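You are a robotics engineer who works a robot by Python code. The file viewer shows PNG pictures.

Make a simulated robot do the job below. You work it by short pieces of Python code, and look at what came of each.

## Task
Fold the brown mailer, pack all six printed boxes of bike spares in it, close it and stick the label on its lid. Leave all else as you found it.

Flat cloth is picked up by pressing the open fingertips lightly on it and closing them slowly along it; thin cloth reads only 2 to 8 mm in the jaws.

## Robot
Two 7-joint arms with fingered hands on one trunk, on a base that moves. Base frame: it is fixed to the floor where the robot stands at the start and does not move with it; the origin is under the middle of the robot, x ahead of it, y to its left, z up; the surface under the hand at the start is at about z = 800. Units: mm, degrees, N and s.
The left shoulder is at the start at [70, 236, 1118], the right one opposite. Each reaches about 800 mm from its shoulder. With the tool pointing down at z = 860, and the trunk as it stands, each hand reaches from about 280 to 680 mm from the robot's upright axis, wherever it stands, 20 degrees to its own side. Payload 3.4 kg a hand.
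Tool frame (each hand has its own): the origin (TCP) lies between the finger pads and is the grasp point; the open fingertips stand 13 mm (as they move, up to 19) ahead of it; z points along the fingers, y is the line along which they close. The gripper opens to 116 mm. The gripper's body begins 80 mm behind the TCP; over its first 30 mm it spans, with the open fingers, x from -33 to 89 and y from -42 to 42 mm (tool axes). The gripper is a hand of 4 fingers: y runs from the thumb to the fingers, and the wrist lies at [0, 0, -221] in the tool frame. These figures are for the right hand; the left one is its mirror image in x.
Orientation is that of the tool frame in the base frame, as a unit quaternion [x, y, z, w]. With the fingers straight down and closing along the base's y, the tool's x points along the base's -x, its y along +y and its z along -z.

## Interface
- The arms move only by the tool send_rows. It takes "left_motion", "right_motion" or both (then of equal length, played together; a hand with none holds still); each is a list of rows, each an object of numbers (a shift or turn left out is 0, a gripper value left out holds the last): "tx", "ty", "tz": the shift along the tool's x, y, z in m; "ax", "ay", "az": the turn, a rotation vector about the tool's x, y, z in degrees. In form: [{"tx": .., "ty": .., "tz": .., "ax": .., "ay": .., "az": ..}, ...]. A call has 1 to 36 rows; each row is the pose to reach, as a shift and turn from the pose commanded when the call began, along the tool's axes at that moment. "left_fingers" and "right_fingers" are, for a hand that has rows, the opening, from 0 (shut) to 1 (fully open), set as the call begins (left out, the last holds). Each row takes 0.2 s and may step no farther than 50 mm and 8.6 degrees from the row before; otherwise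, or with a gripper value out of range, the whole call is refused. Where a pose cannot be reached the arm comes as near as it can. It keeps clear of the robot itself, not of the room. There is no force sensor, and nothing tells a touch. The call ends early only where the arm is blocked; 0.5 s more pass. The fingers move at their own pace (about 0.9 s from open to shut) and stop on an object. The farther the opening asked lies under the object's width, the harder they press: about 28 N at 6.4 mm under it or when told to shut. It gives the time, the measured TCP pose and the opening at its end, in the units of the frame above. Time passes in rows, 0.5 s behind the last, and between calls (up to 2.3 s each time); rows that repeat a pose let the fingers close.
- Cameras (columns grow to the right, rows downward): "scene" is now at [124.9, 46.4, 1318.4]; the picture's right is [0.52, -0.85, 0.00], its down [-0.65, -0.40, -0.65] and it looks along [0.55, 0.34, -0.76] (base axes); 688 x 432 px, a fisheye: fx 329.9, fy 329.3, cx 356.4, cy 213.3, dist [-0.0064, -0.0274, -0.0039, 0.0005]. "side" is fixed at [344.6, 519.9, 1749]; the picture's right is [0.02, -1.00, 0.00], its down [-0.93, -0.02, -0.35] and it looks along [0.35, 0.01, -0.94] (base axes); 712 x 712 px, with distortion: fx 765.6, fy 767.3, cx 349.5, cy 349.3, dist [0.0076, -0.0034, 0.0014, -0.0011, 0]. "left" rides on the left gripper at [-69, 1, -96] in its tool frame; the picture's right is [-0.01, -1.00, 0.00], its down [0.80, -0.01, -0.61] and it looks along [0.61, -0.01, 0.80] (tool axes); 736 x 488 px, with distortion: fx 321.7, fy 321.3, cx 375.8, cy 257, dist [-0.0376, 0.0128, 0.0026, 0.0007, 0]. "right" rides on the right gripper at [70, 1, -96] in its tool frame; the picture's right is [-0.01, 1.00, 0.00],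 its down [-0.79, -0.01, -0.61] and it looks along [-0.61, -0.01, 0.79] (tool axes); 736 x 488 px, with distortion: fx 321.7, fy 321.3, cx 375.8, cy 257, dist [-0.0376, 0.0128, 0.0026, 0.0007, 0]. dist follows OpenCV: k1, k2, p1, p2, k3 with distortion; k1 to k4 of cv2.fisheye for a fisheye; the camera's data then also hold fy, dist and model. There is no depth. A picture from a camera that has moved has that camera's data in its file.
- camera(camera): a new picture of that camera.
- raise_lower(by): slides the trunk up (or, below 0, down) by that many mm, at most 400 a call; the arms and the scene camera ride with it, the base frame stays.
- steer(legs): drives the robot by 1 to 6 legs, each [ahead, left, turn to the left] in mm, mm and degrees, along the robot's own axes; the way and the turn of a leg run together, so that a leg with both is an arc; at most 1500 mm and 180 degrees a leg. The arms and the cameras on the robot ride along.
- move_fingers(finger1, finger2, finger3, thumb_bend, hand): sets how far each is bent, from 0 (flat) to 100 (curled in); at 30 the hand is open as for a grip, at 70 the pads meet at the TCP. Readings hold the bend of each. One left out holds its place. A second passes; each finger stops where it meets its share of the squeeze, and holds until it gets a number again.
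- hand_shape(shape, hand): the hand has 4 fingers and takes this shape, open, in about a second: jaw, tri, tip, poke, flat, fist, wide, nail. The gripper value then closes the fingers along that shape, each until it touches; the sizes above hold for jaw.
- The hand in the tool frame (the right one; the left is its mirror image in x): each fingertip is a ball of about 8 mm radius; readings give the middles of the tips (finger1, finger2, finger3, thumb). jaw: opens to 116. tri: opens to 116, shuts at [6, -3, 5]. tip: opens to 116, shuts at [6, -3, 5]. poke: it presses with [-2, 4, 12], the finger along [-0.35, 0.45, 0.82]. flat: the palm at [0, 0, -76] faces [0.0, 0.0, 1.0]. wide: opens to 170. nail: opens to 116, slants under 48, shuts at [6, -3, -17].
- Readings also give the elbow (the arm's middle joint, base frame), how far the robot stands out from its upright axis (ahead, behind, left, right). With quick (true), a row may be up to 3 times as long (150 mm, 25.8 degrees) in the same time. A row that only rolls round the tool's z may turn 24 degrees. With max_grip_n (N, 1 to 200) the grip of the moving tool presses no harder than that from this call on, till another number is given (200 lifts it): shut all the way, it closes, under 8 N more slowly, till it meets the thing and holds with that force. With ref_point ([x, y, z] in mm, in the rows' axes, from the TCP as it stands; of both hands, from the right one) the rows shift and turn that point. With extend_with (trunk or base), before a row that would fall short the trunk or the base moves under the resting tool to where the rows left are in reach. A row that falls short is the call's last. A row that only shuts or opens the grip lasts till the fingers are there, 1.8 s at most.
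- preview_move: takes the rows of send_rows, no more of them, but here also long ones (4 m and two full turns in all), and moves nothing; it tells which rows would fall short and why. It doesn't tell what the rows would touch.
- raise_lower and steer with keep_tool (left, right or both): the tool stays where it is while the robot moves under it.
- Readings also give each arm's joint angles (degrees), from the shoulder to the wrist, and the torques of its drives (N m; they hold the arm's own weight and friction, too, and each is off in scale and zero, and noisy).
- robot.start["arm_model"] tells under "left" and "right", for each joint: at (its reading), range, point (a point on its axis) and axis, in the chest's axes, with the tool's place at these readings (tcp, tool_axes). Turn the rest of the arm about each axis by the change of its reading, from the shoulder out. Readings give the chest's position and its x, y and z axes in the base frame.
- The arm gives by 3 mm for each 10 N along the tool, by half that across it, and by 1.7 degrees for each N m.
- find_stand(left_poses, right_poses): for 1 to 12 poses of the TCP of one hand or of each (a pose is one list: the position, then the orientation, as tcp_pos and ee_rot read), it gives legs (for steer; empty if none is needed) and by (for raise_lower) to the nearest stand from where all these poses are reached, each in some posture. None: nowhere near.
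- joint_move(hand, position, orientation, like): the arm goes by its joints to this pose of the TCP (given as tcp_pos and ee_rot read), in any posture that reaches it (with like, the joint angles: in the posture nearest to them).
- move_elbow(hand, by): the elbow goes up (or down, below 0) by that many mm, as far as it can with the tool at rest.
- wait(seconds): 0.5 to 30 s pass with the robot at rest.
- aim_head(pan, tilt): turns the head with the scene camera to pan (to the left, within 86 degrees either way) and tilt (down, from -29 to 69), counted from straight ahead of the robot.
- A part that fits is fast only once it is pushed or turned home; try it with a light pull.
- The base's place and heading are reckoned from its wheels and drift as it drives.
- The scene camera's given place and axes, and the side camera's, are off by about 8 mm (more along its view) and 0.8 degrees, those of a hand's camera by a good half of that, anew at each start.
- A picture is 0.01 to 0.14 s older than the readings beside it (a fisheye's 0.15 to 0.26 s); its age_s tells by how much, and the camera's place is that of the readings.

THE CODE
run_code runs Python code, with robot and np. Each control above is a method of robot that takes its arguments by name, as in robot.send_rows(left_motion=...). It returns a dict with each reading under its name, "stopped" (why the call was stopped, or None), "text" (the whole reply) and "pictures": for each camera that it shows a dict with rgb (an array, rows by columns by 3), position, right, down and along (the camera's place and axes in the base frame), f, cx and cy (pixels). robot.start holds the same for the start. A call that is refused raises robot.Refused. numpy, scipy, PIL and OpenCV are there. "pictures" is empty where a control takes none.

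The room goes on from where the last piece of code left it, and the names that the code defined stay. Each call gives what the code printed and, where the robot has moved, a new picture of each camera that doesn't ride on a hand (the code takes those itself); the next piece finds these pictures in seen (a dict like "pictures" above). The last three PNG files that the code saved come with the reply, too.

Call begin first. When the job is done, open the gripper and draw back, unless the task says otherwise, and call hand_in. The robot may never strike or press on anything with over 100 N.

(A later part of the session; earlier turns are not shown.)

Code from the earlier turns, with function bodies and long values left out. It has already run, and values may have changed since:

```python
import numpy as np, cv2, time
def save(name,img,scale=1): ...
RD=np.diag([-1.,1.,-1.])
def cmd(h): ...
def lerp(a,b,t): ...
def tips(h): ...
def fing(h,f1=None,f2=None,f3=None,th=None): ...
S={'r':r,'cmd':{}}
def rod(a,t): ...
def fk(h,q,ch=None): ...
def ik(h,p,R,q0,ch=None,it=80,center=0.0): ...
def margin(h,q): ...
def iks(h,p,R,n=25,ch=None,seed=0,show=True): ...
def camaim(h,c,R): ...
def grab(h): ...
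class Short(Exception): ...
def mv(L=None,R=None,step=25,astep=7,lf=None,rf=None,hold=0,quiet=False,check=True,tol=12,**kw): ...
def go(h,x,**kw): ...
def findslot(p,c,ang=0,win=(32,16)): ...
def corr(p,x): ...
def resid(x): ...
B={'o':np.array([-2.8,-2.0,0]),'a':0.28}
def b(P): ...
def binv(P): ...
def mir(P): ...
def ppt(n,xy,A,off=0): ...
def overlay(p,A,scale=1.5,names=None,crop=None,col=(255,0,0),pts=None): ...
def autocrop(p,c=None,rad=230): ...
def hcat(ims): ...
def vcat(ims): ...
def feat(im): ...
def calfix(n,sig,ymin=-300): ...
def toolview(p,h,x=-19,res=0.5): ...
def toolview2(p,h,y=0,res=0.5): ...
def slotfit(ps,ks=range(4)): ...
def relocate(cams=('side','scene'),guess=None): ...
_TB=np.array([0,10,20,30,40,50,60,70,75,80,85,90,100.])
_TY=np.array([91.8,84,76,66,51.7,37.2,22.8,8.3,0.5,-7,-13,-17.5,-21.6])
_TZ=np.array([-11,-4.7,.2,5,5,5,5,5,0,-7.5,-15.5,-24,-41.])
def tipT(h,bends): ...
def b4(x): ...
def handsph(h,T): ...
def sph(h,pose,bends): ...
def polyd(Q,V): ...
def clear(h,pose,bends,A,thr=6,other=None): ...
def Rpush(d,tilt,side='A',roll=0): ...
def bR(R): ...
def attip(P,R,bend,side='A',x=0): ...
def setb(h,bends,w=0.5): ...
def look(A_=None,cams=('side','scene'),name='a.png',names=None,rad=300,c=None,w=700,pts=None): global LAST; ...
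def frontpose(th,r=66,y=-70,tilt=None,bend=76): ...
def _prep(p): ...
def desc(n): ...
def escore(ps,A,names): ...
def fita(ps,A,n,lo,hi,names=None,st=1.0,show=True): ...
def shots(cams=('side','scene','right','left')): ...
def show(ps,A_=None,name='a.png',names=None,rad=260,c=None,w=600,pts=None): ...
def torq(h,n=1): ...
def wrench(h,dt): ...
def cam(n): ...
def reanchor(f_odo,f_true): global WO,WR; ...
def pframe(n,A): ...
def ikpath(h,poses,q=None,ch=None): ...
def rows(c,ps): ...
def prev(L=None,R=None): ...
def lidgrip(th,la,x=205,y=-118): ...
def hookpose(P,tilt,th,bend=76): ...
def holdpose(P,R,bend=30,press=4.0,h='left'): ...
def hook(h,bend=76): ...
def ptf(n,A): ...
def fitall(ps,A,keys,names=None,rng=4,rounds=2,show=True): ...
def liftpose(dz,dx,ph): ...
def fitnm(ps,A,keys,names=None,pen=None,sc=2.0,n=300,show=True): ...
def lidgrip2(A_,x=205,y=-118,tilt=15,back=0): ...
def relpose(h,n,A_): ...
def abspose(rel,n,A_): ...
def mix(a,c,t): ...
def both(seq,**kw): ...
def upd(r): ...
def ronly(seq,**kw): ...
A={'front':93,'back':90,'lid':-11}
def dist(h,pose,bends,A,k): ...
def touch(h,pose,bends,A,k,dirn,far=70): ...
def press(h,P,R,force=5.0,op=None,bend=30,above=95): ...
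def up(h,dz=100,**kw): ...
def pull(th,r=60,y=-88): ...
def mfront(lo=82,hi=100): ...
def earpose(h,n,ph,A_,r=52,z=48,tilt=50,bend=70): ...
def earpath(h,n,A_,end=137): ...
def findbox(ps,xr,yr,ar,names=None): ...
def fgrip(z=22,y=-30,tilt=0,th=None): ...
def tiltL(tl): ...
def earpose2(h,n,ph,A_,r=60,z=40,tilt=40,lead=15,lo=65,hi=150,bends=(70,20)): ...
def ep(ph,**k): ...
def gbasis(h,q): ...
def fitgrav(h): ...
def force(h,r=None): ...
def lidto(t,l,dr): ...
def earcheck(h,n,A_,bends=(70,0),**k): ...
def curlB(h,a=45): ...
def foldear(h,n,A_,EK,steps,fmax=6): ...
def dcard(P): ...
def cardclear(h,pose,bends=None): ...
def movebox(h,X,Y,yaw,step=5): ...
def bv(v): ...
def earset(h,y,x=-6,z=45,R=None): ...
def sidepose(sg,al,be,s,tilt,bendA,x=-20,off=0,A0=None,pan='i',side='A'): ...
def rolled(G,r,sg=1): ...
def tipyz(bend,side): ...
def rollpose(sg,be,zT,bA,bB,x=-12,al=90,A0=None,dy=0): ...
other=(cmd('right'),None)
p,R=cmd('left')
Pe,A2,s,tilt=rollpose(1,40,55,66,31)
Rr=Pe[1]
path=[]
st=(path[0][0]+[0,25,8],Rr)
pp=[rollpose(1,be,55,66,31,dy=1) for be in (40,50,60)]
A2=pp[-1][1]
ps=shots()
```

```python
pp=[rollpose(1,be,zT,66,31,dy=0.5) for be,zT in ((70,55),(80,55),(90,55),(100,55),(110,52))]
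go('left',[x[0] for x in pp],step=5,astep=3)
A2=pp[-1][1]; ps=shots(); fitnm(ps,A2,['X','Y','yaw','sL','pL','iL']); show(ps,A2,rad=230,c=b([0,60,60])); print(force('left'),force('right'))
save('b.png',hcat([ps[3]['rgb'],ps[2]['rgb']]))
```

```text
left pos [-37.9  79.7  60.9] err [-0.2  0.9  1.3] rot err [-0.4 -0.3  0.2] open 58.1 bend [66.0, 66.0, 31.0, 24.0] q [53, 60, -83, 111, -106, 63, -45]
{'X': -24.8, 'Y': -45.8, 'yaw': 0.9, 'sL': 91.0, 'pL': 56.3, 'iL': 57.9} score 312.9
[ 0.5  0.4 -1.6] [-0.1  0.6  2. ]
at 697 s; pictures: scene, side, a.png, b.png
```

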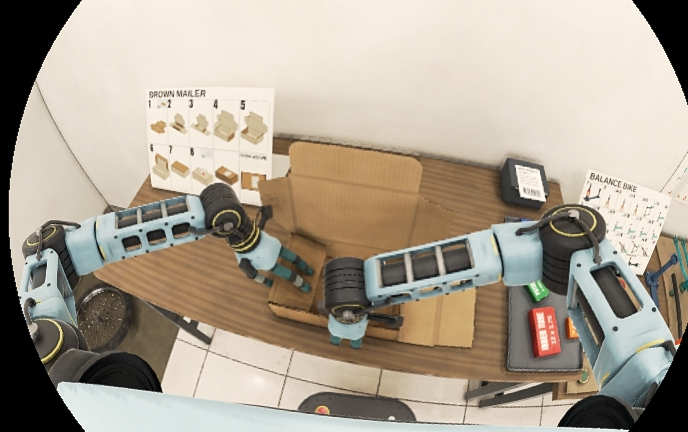

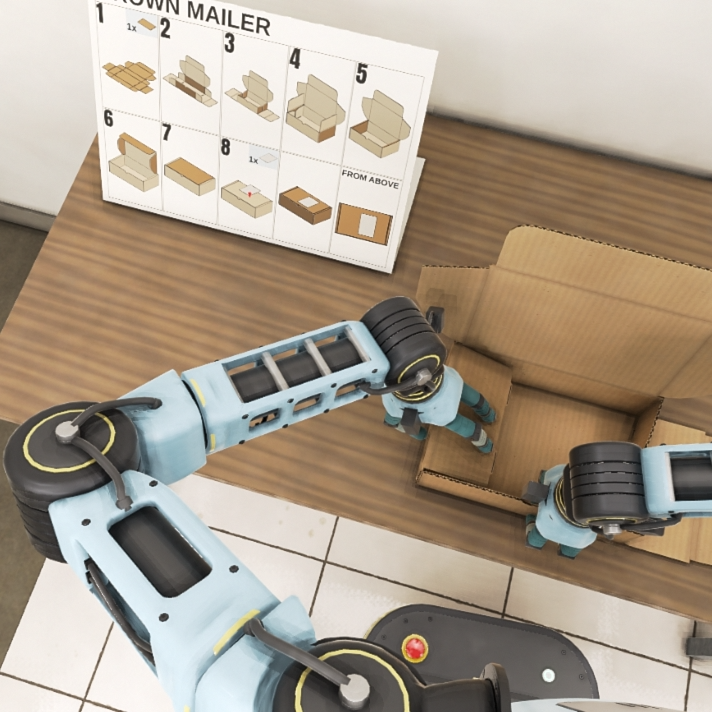

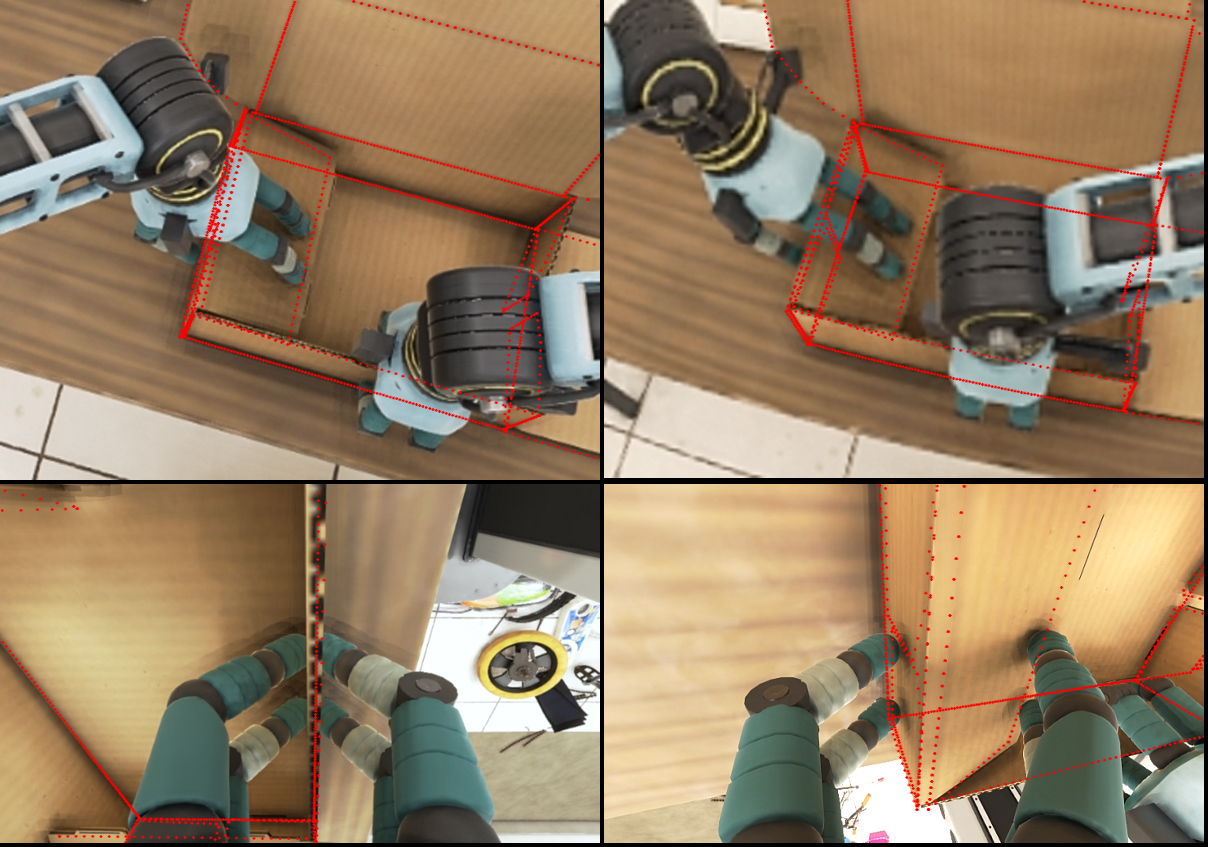

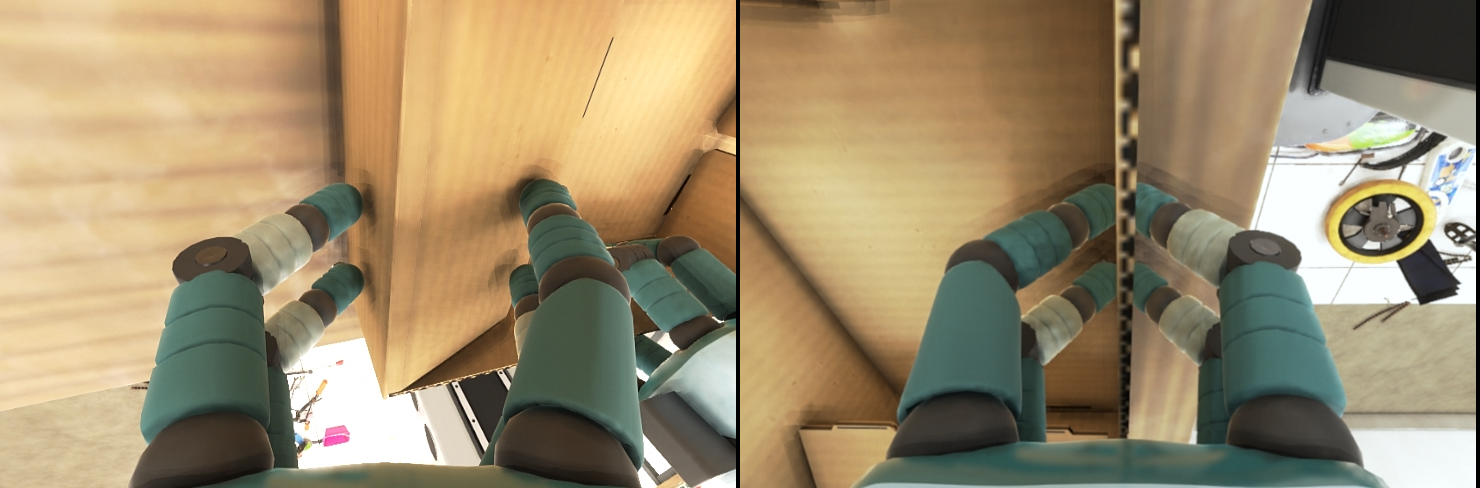

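```python
print(S['r']['left_fingertips'],S['r']['left_bend']); print(binv(tips('left')))
B['o'],B['a']=np.array([-22.,-46.3,0]),1.5
fitnm(ps,A2,['sL','pL','iL'])
im=overlay(ps[3],A2,2.0,names=['sL','pL','iL','front'],pts=tips('left'),crop=(100,0,736,440)); save('a.png',im)
print(robot.wait(seconds=0.5)['text'][:1500])
```

```text
[[-18.8, 13.0, 4.8], [18.8, 14.5, 4.9], [18.6, -64.8, 5.5], [-19.2, -59.6, 8.1]] [66.0, 66.0, 31.0, 24.0]
[[  7.55 137.36  53.05]
 [-30.07 138.16  52.41]
 [-28.67  61.3   71.9 ]
 [  9.07  66.31  68.24]]
{'sL': 90.6, 'pL': 55.3, 'iL': 58.8} score 287.6
time_s: 697.5
left_tcp_pos: [589.9, 422.7, 860.9]
left_ee_rot: [0.12, 0.985, -0.125, -0.014]
left_opening: 58.1
left_shape: fingers
left_bend: [66.0, 66.0, 31.0, 24.0]
left_fingertips: [[-18.8, 13.0, 4.8], [18.8, 14.5, 4.9], [18.6, -64.8, 5.5], [-19.2, -59.6, 8.1]]
left_joint angles: [53.0, 60.2, -83.0, 111.2, -106.3, 62.7, -44.7]
left_joint torques: [9.13, 2.48, 5.53, 2.04, -0.12, -0.23, -0.05]
left_elbow: [448.0, 722.0, 1173.4]
right_tcp_pos: [483.6, 284.2, 821.1]
right_ee_rot: [-0.607, 0.795, -0.004, 0.001]
right_opening: 1.5
right_shape: jaw
right_bend: [71.0, 71.0, 71.0, 73.0]
right_fingertips: [[18.8, 6.2, 4.2], [-18.9, 6.1, 2.7], [-19.0, -5.5, 3.4], [18.5, -5.8, 3.1]]
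right_joint angles: [68.4, 8.1, -111.6, 98.4, -116.8, 70.8, 105.1]
right_joint torques: [9.45, -1.91, 6.48, 0.9, -0.08, 0.04, -0.23]
right_elbow: [454.4, 2.3, 1158.0]
trunk travel left (down, up): [-775.0, 165.0]
robot x, y, heading: [172.6, 298.6, -9.4]
stands out: [487.0, 263.0, 527.0, 306.0]
chest position: [177.8, 299.9, 1268.8]
chest axes: [[0.9872, -0.1596, -0.0023], [0.1596, 0.9872, -0.001], [0.0024, 0.0006, 1.0]]
head pan, tilt: [6.1, 54.0]
at 697 s; pictures: scene, side, a.png
```

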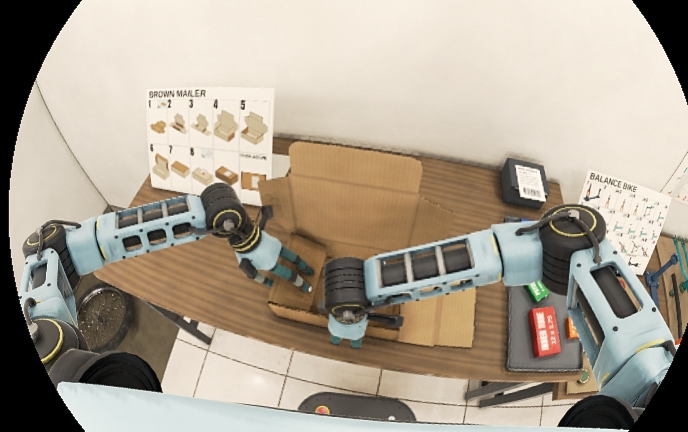

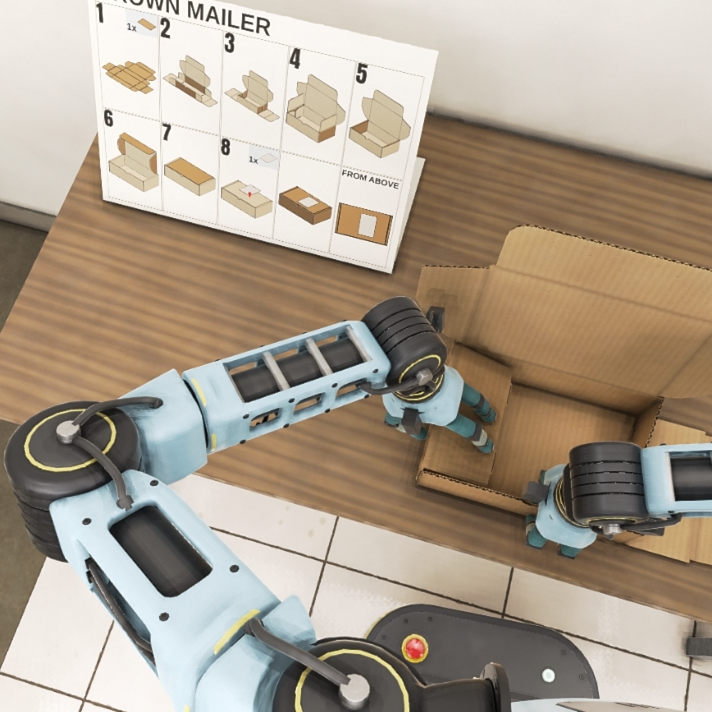

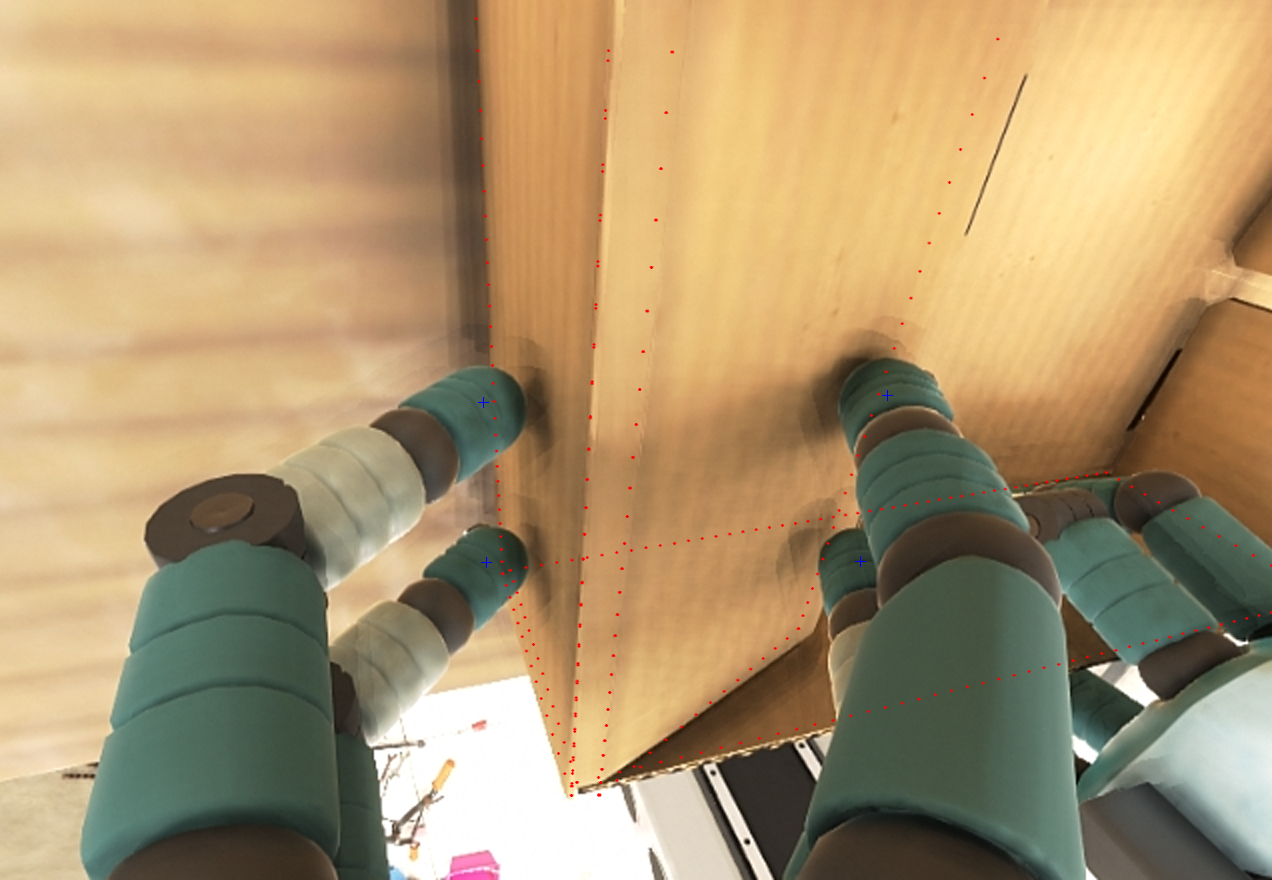

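```python
def trail(sg,zT,tilt,bA=66,x=-12,dy=0.5):
    side='A' if sg>0 else 'B'
    return attip(b([x,sg*(127.5+9.4+dy),zT]),bR(Rpush([0,-sg],tilt,side)),bA,side)
for zT,tilt,bB in [(49,9,40),(42,6,47),(35,4,54),(30,2,59)]:
    go('left',trail(1,zT,tilt),step=5,astep=3,quiet=True)
    r=fing('left',None,None,bB,bB); print(r['left_bend'],np.round(binv(tips('left'))[:,1:],1).tolist(),force('left'))
A2.update(pL=80,iL=80); ps=shots(); fitnm(ps,A2,['sL','pL','iL']); show(ps,A2,rad=230,c=b([0,60,60])); print(force('left'),force('right'))
save('b.png',hcat([ps[3]['rgb'],ps[2]['rgb']]))
```

```text
[66.0, 66.0, 41.0, 37.0] [[136.6, 49.0], [137.7, 49.0], [73.8, 58.7], [62.2, 64.4]] [ 0.5  1.6 -1.2]
[66.0, 65.0, 50.0, 54.0] [[136.0, 41.8], [137.9, 42.0], [86.0, 46.3], [95.3, 47.6]] [ 0.7  2.3 -1. ]
[66.0, 66.0, 53.0, 57.0] [[138.3, 35.7], [137.9, 33.8], [93.4, 38.5], [101.8, 39.8]] [0.5 1.5 0.7]
[66.0, 66.0, 59.0, 61.0] [[137.1, 32.3], [136.9, 33.1], [99.7, 34.0], [99.4, 32.9]] [ 0.   2.4 -1.4]
{'sL': 89.7, 'pL': 81.5, 'iL': 81.4} score 229.5
[ 0.   2.4 -1.4] [ 0.2 -1.8  1.5]
at 707 s; pictures: scene, side, a.png, b.png
```

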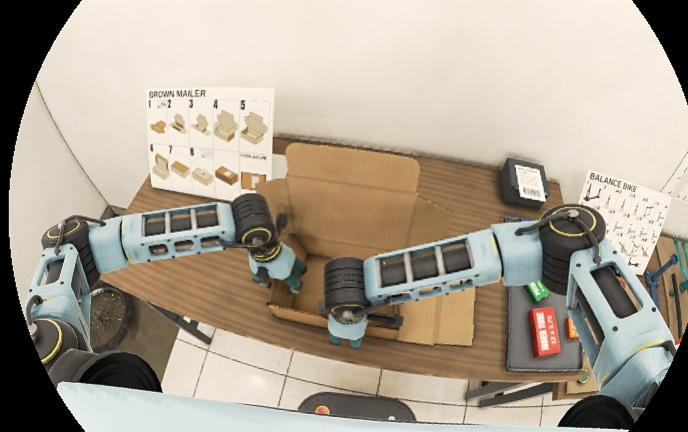

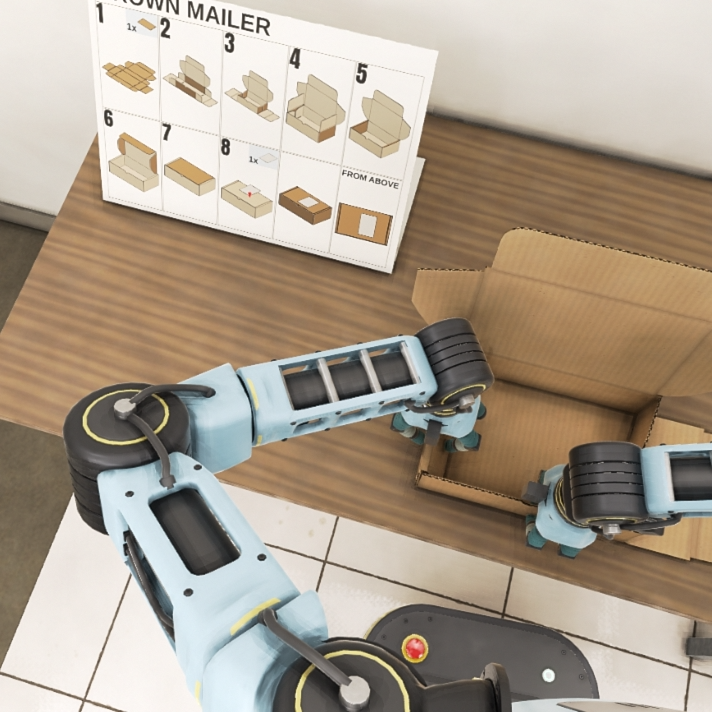

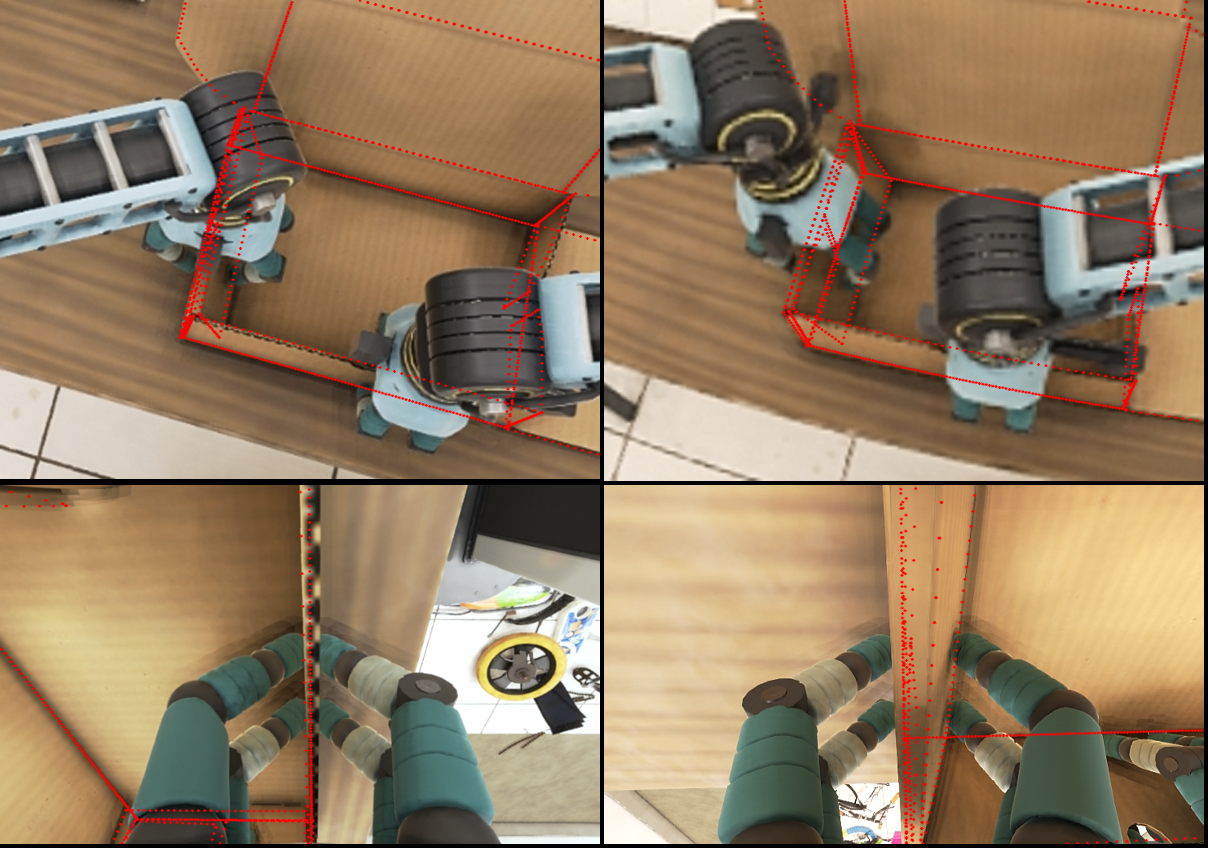

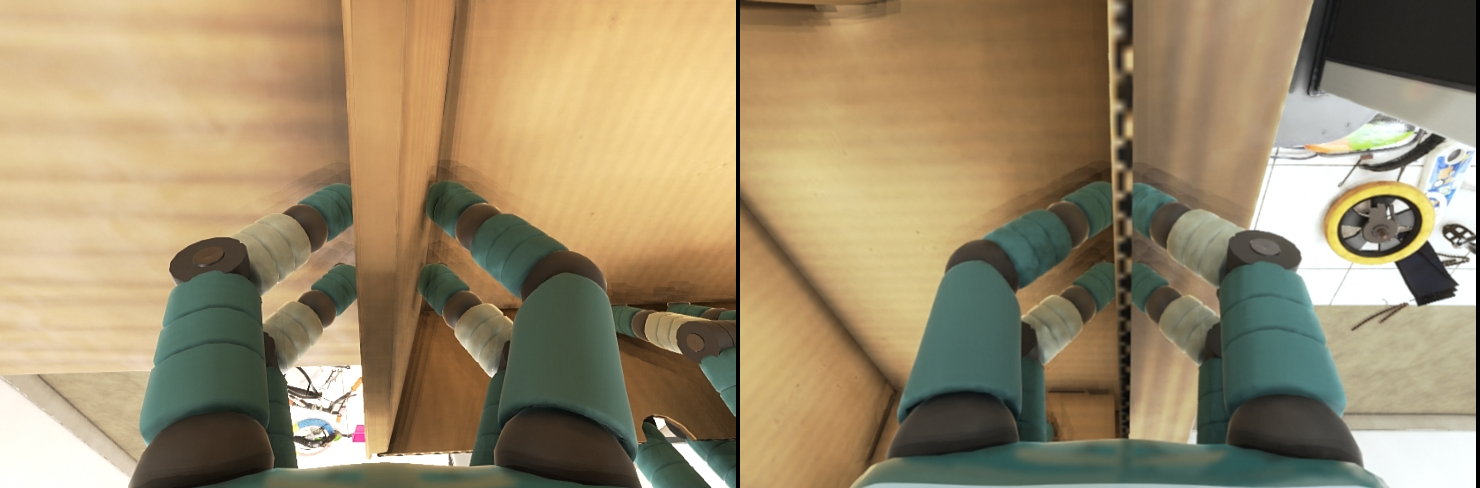

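```python
go('left',trail(1,29,0,dy=0),step=5,astep=3,quiet=True)
for bB in (65,72):
    r=fing('left',None,None,bB,bB); print(r['left_bend'],np.round(binv(tips('left'))[:,1:],1).tolist(),force('left'))
A2.update(pL=90,iL=90); ps=shots(); fitnm(ps,A2,['X','Y','yaw','sL','back','lid']); show(ps,A2,rad=230,c=b([0,60,60])); print(force('left'),force('right'))
save('b.png',hcat([ps[3]['rgb'],ps[2]['rgb']]))
```

```text
[66.0, 66.0, 61.0, 62.0] [[136.6, 29.9], [136.5, 29.8], [103.5, 27.0], [102.5, 29.3]] [ 1.8  1.  -5.1]
[63.0, 64.0, 64.0, 70.0] [[136.6, 31.0], [136.4, 31.0], [103.6, 29.8], [105.4, 29.3]] [-0.2  8.  -7.1]
{'X': -23.1, 'Y': -45.1, 'yaw': 2.3, 'sL': 89.7, 'back': 90.2, 'lid': -9.9} score 259.6
[-0.2  8.  -7.1] [-1.2 -4.6  2.7]
at 710 s; pictures: scene, side, a.png, b.png
```

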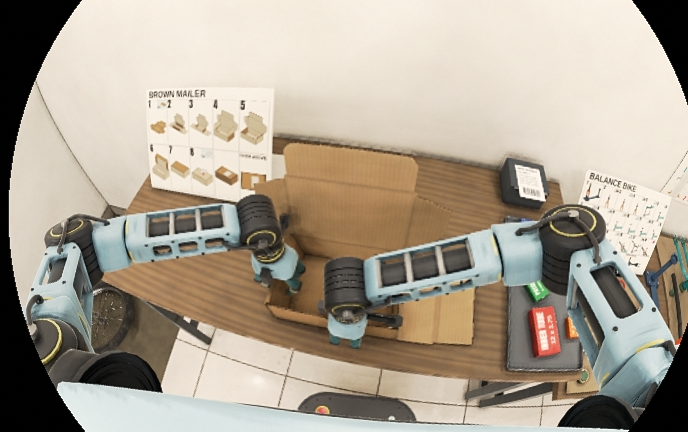

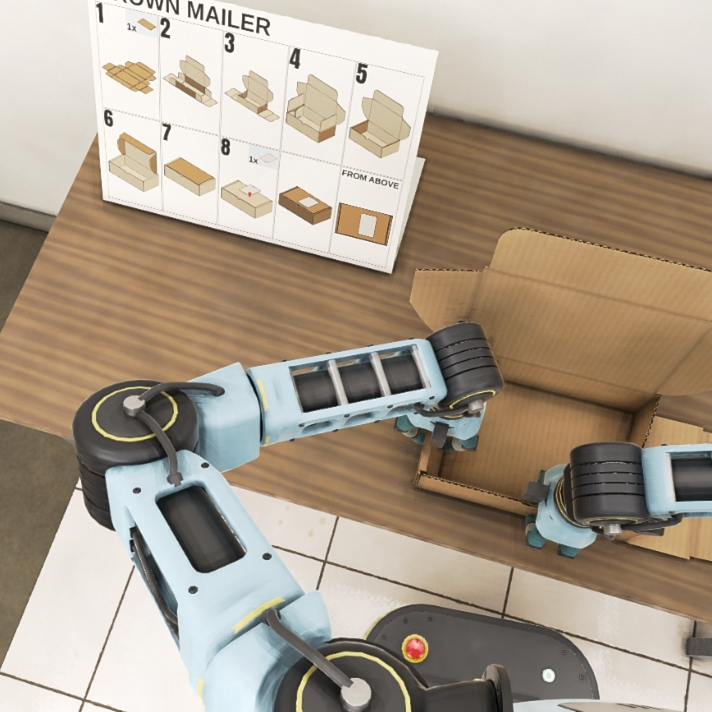

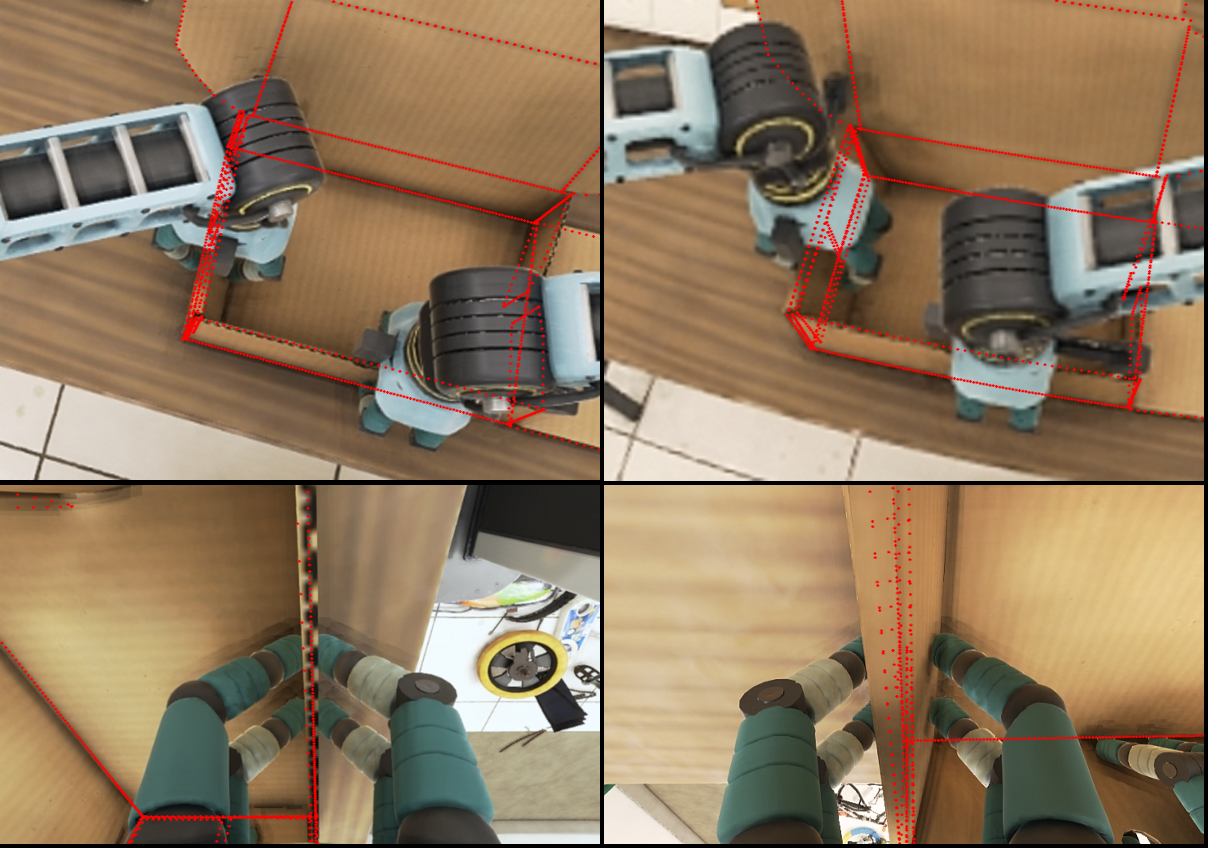

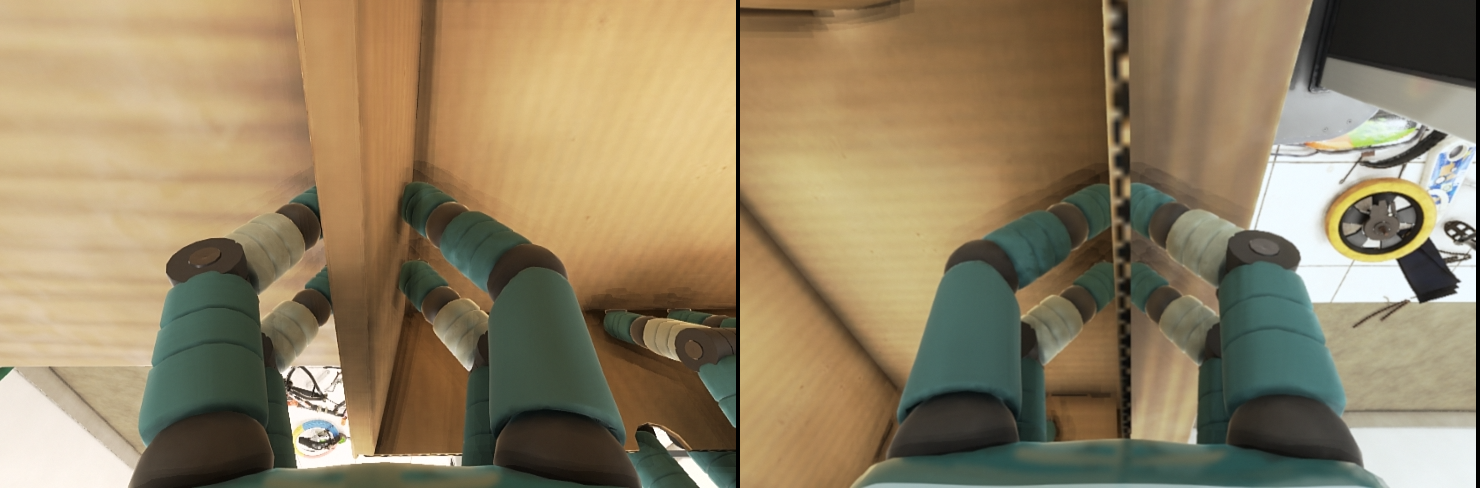

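```python
B['o'],B['a']=np.array([-22.5,-45.8,0]),1.9
r=fing('left',None,None,57,57); print(r['left_bend'],np.round(binv(tips('left'))[:,1:],1).tolist(),force('left'))
P_=(b([-12,123.5,30]),bR(Rpush([0,-1],-5,'A')))
go('left',P_,step=4,astep=3,quiet=True); print(np.round(binv(tips('left'))[:,1:],1).tolist(),force('left'))
go('left',(b([-12,124,31.5]),P_[1]),lf=0,hold=6,max_grip_n=200); print(np.round(binv(tips('left'))[:,1:],1).tolist(),force('left'))
ps=shots(); fitnm(ps,A2,['X','Y','yaw','sL']); show(ps,A2,rad=230,c=b([0,60,60])); print(force('left'),force('right'))
save('b.png',hcat([ps[3]['rgb'],ps[2]['rgb']]))
```

```text
[63.0, 64.0, 57.0, 55.0] [[140.1, 29.0], [139.4, 29.3], [96.6, 27.5], [87.2, 27.5]] [-0.  -0.3 -0.1]
[[141.8, 25.1], [137.6, 25.0], [94.5, 22.6], [96.7, 22.0]] [ 0.3  0.8 -1. ]
left pos [-39.1  81.3  30. ] err [-0.4  3.6 -1.5] rot err [ 0.2 -0.1  0.1] open 19.1 bend [73.0, 73.0, 65.0, 60.0] q [55, 48, -90, 108, -124, 78, -29]
[[129.9, 28.3], [131.3, 27.7], [112.0, 26.5], [110.7, 27.7]] [-2.4 -8.8  1.7]
{'X': -21.8, 'Y': -44.6, 'yaw': 0.4, 'sL': 92.9} score 247.8
[-2.4 -8.8  1.7] [ 2.9  7.  -0.7]
at 715 s; pictures: scene, side, a.png, b.png
```

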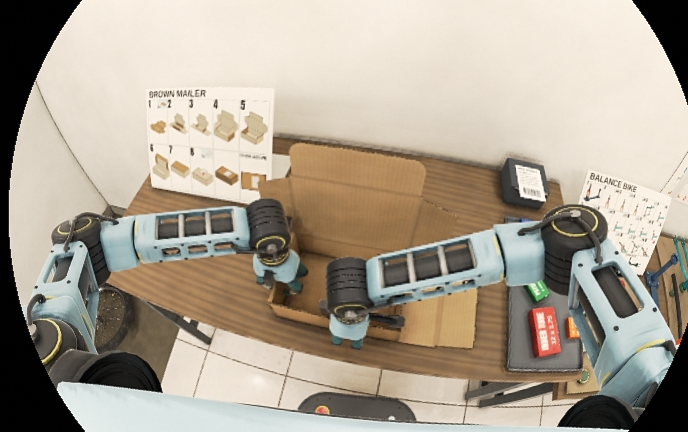

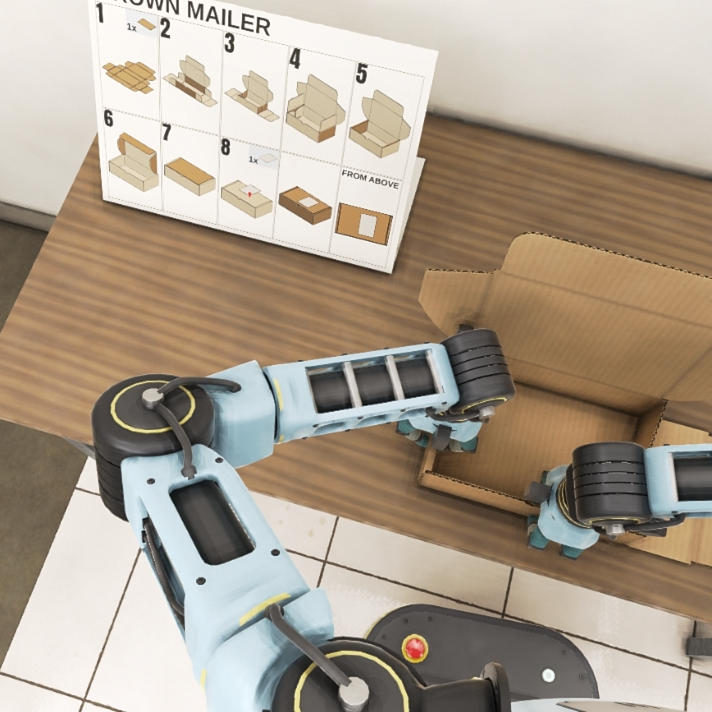

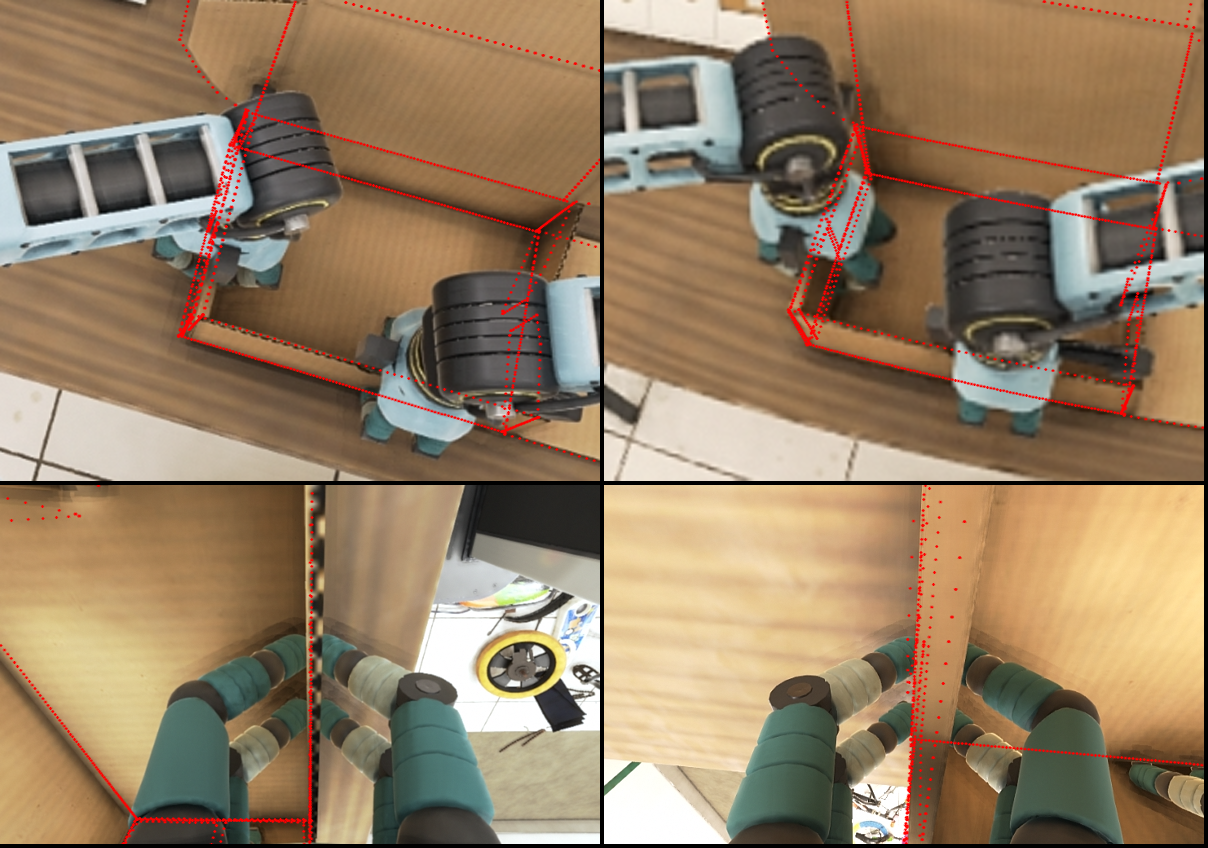

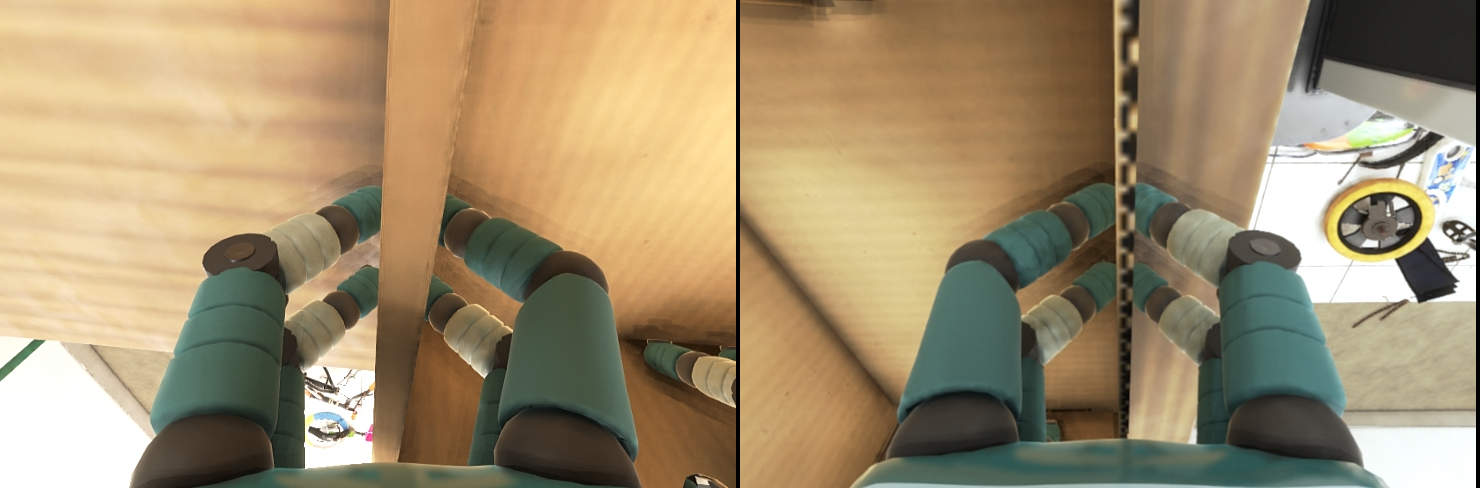

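```python
p,R=cmd('left')
go('left',(p+[0,2,0],R),lf=0.2,hold=3); print(np.round(binv(tips('left'))[:,1:],1).tolist(),force('left'))
go('left',(p+[0,0,2],bR(RD)),lf=0.55,hold=3)
A2.update(sL=90); B['o'],B['a']=np.array([-22.5,-45.8,0]),1.5
ps=shots(); fitnm(ps,A2,['X','Y','yaw','sL','back','lid']); show(ps,A2,rad=230,c=b([0,60,60])); print(force('left'),force('right'))
save('b.png',hcat([ps[3]['rgb'],ps[2]['rgb']]))
```

```text
left pos [-39.4  80.7  30. ] err [-0.8  1.  -1.5] rot err [-0.2 -0.   0. ] open 17.2 bend [71.0, 71.0, 66.0, 62.0] q [55, 48, -89, 108, -124, 78, -29]
[[133.6, 27.4], [131.3, 26.8], [109.3, 27.0], [111.5, 26.8]] [ 0.1 -1.9  1.4]
left pos [-38.6  79.1  31.7] err [-0.   1.3 -1.8] rot err [-0.1  0.1  0.4] open 63.5 bend [48.0, 48.0, 48.0, 48.0] q [54, 51, -88, 109, -120, 74, -33]
{'X': -22.9, 'Y': -46.2, 'yaw': 1.8, 'sL': 89.4, 'back': 90.4, 'lid': -10.3} score 265.6
[-0.   0.2  1. ] [ 0.3 -0.2  1.6]
at 717 s; pictures: scene, side, a.png, b.png
```

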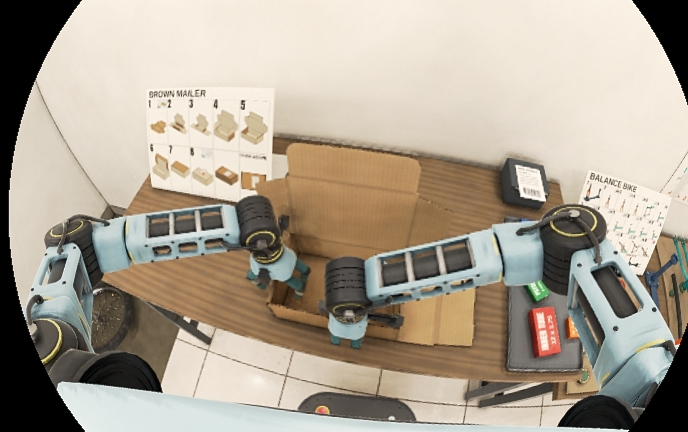

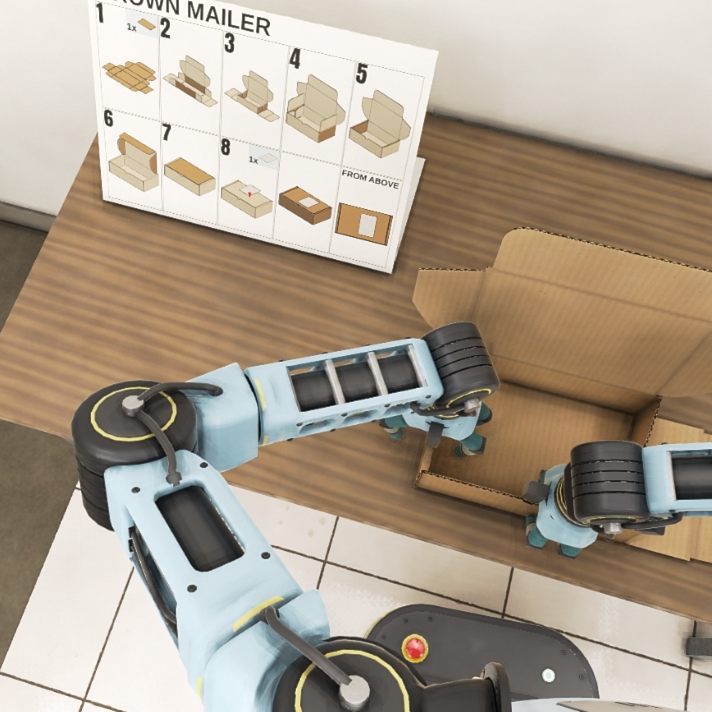

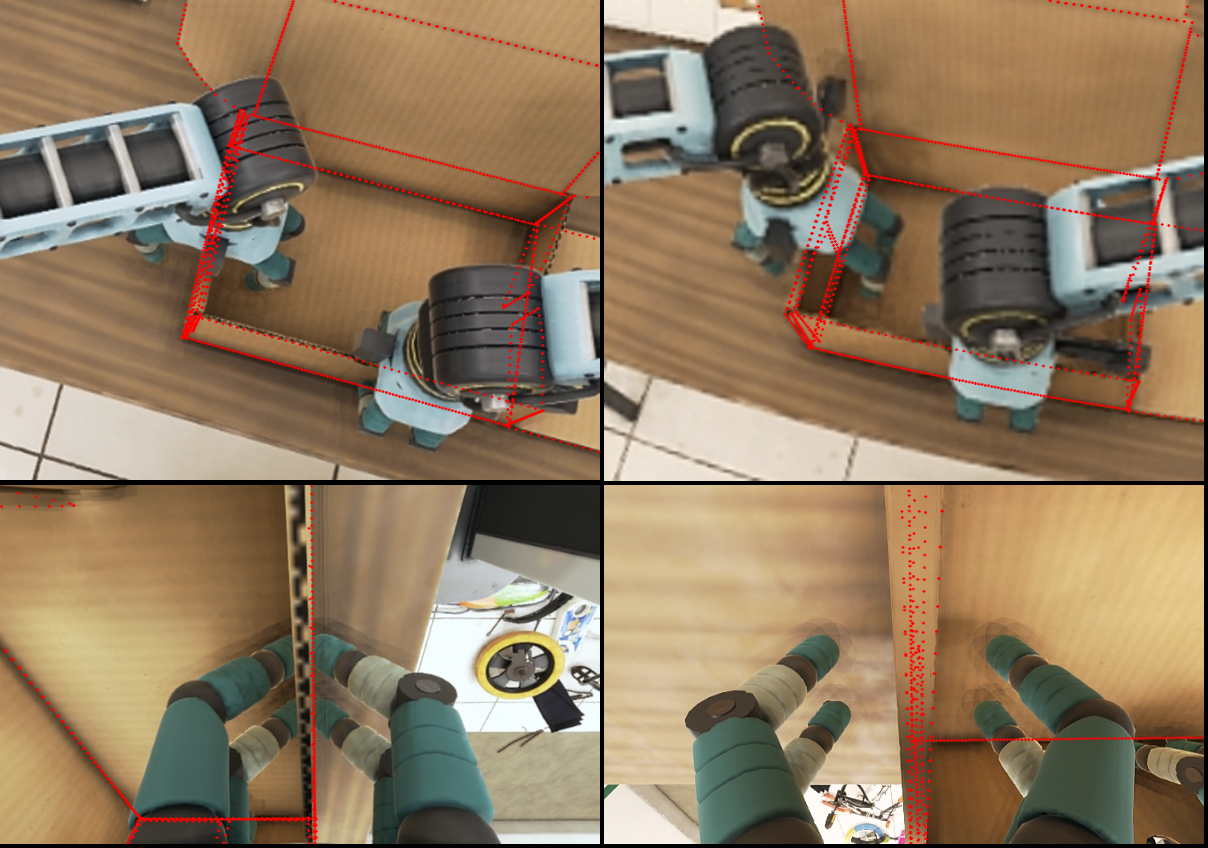

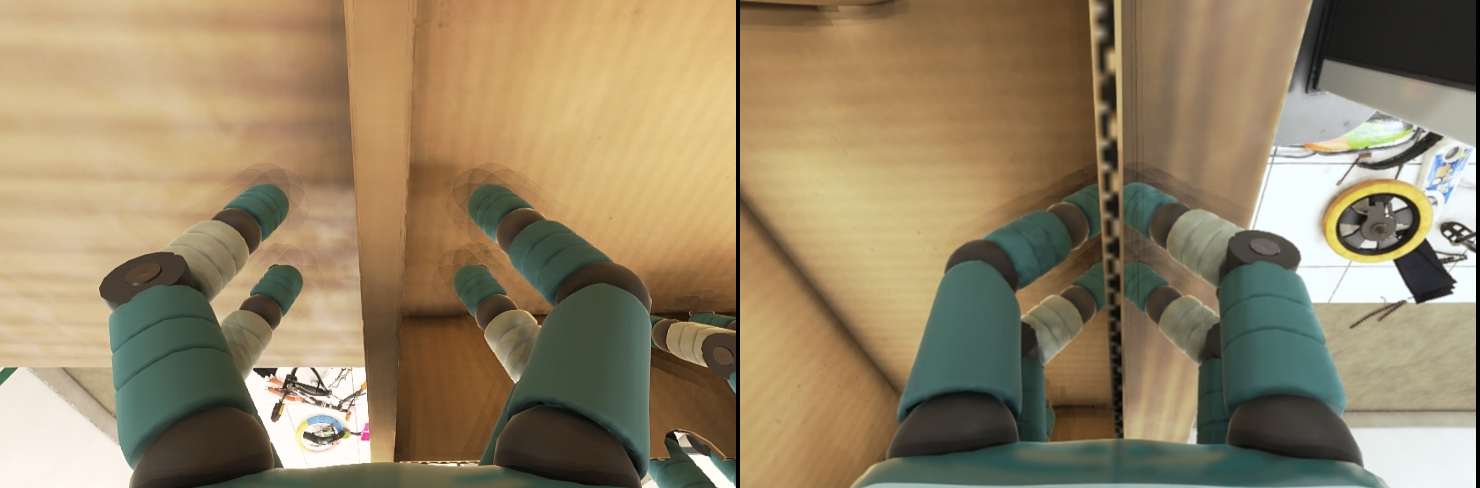

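```python
A.update(sL=90,pL=90,iL=90,eFL=90,eBL=90,back=90,lid=-10,front=91)
go('left',[(b([-14,124,130]),None),(b([-40,260,150]),None)],step=30,quiet=True)
ps=movebox('right',-25,5,0)
p,R=cmd('right'); go('right',(p,R),rf=0.45,hold=3,quiet=True); up('right',110)
ps=shots(); fitnm(ps,A,['X','Y','yaw','back','lid','eFR','eBR','sR']); fita(ps,A,'front',84,96); show(ps,rad=260)
save('b.png',hcat([ps[3]['rgb'],ps[2]['rgb']]))
```

```text
slots found 0 []
{'X': -24.0, 'Y': 5.5, 'yaw': -0.3, 'back': 90.3, 'front': 90.7} score 351.7
{'X': -25.2, 'Y': 6.3, 'yaw': -0.3, 'back': 90.7, 'lid': -10.3, 'eFR': 97.7, 'eBR': 98.9, 'sR': 1.6} score 385.4
front [(90.0, 20.9)]
at 726 s; pictures: scene, side, a.png, b.png
```

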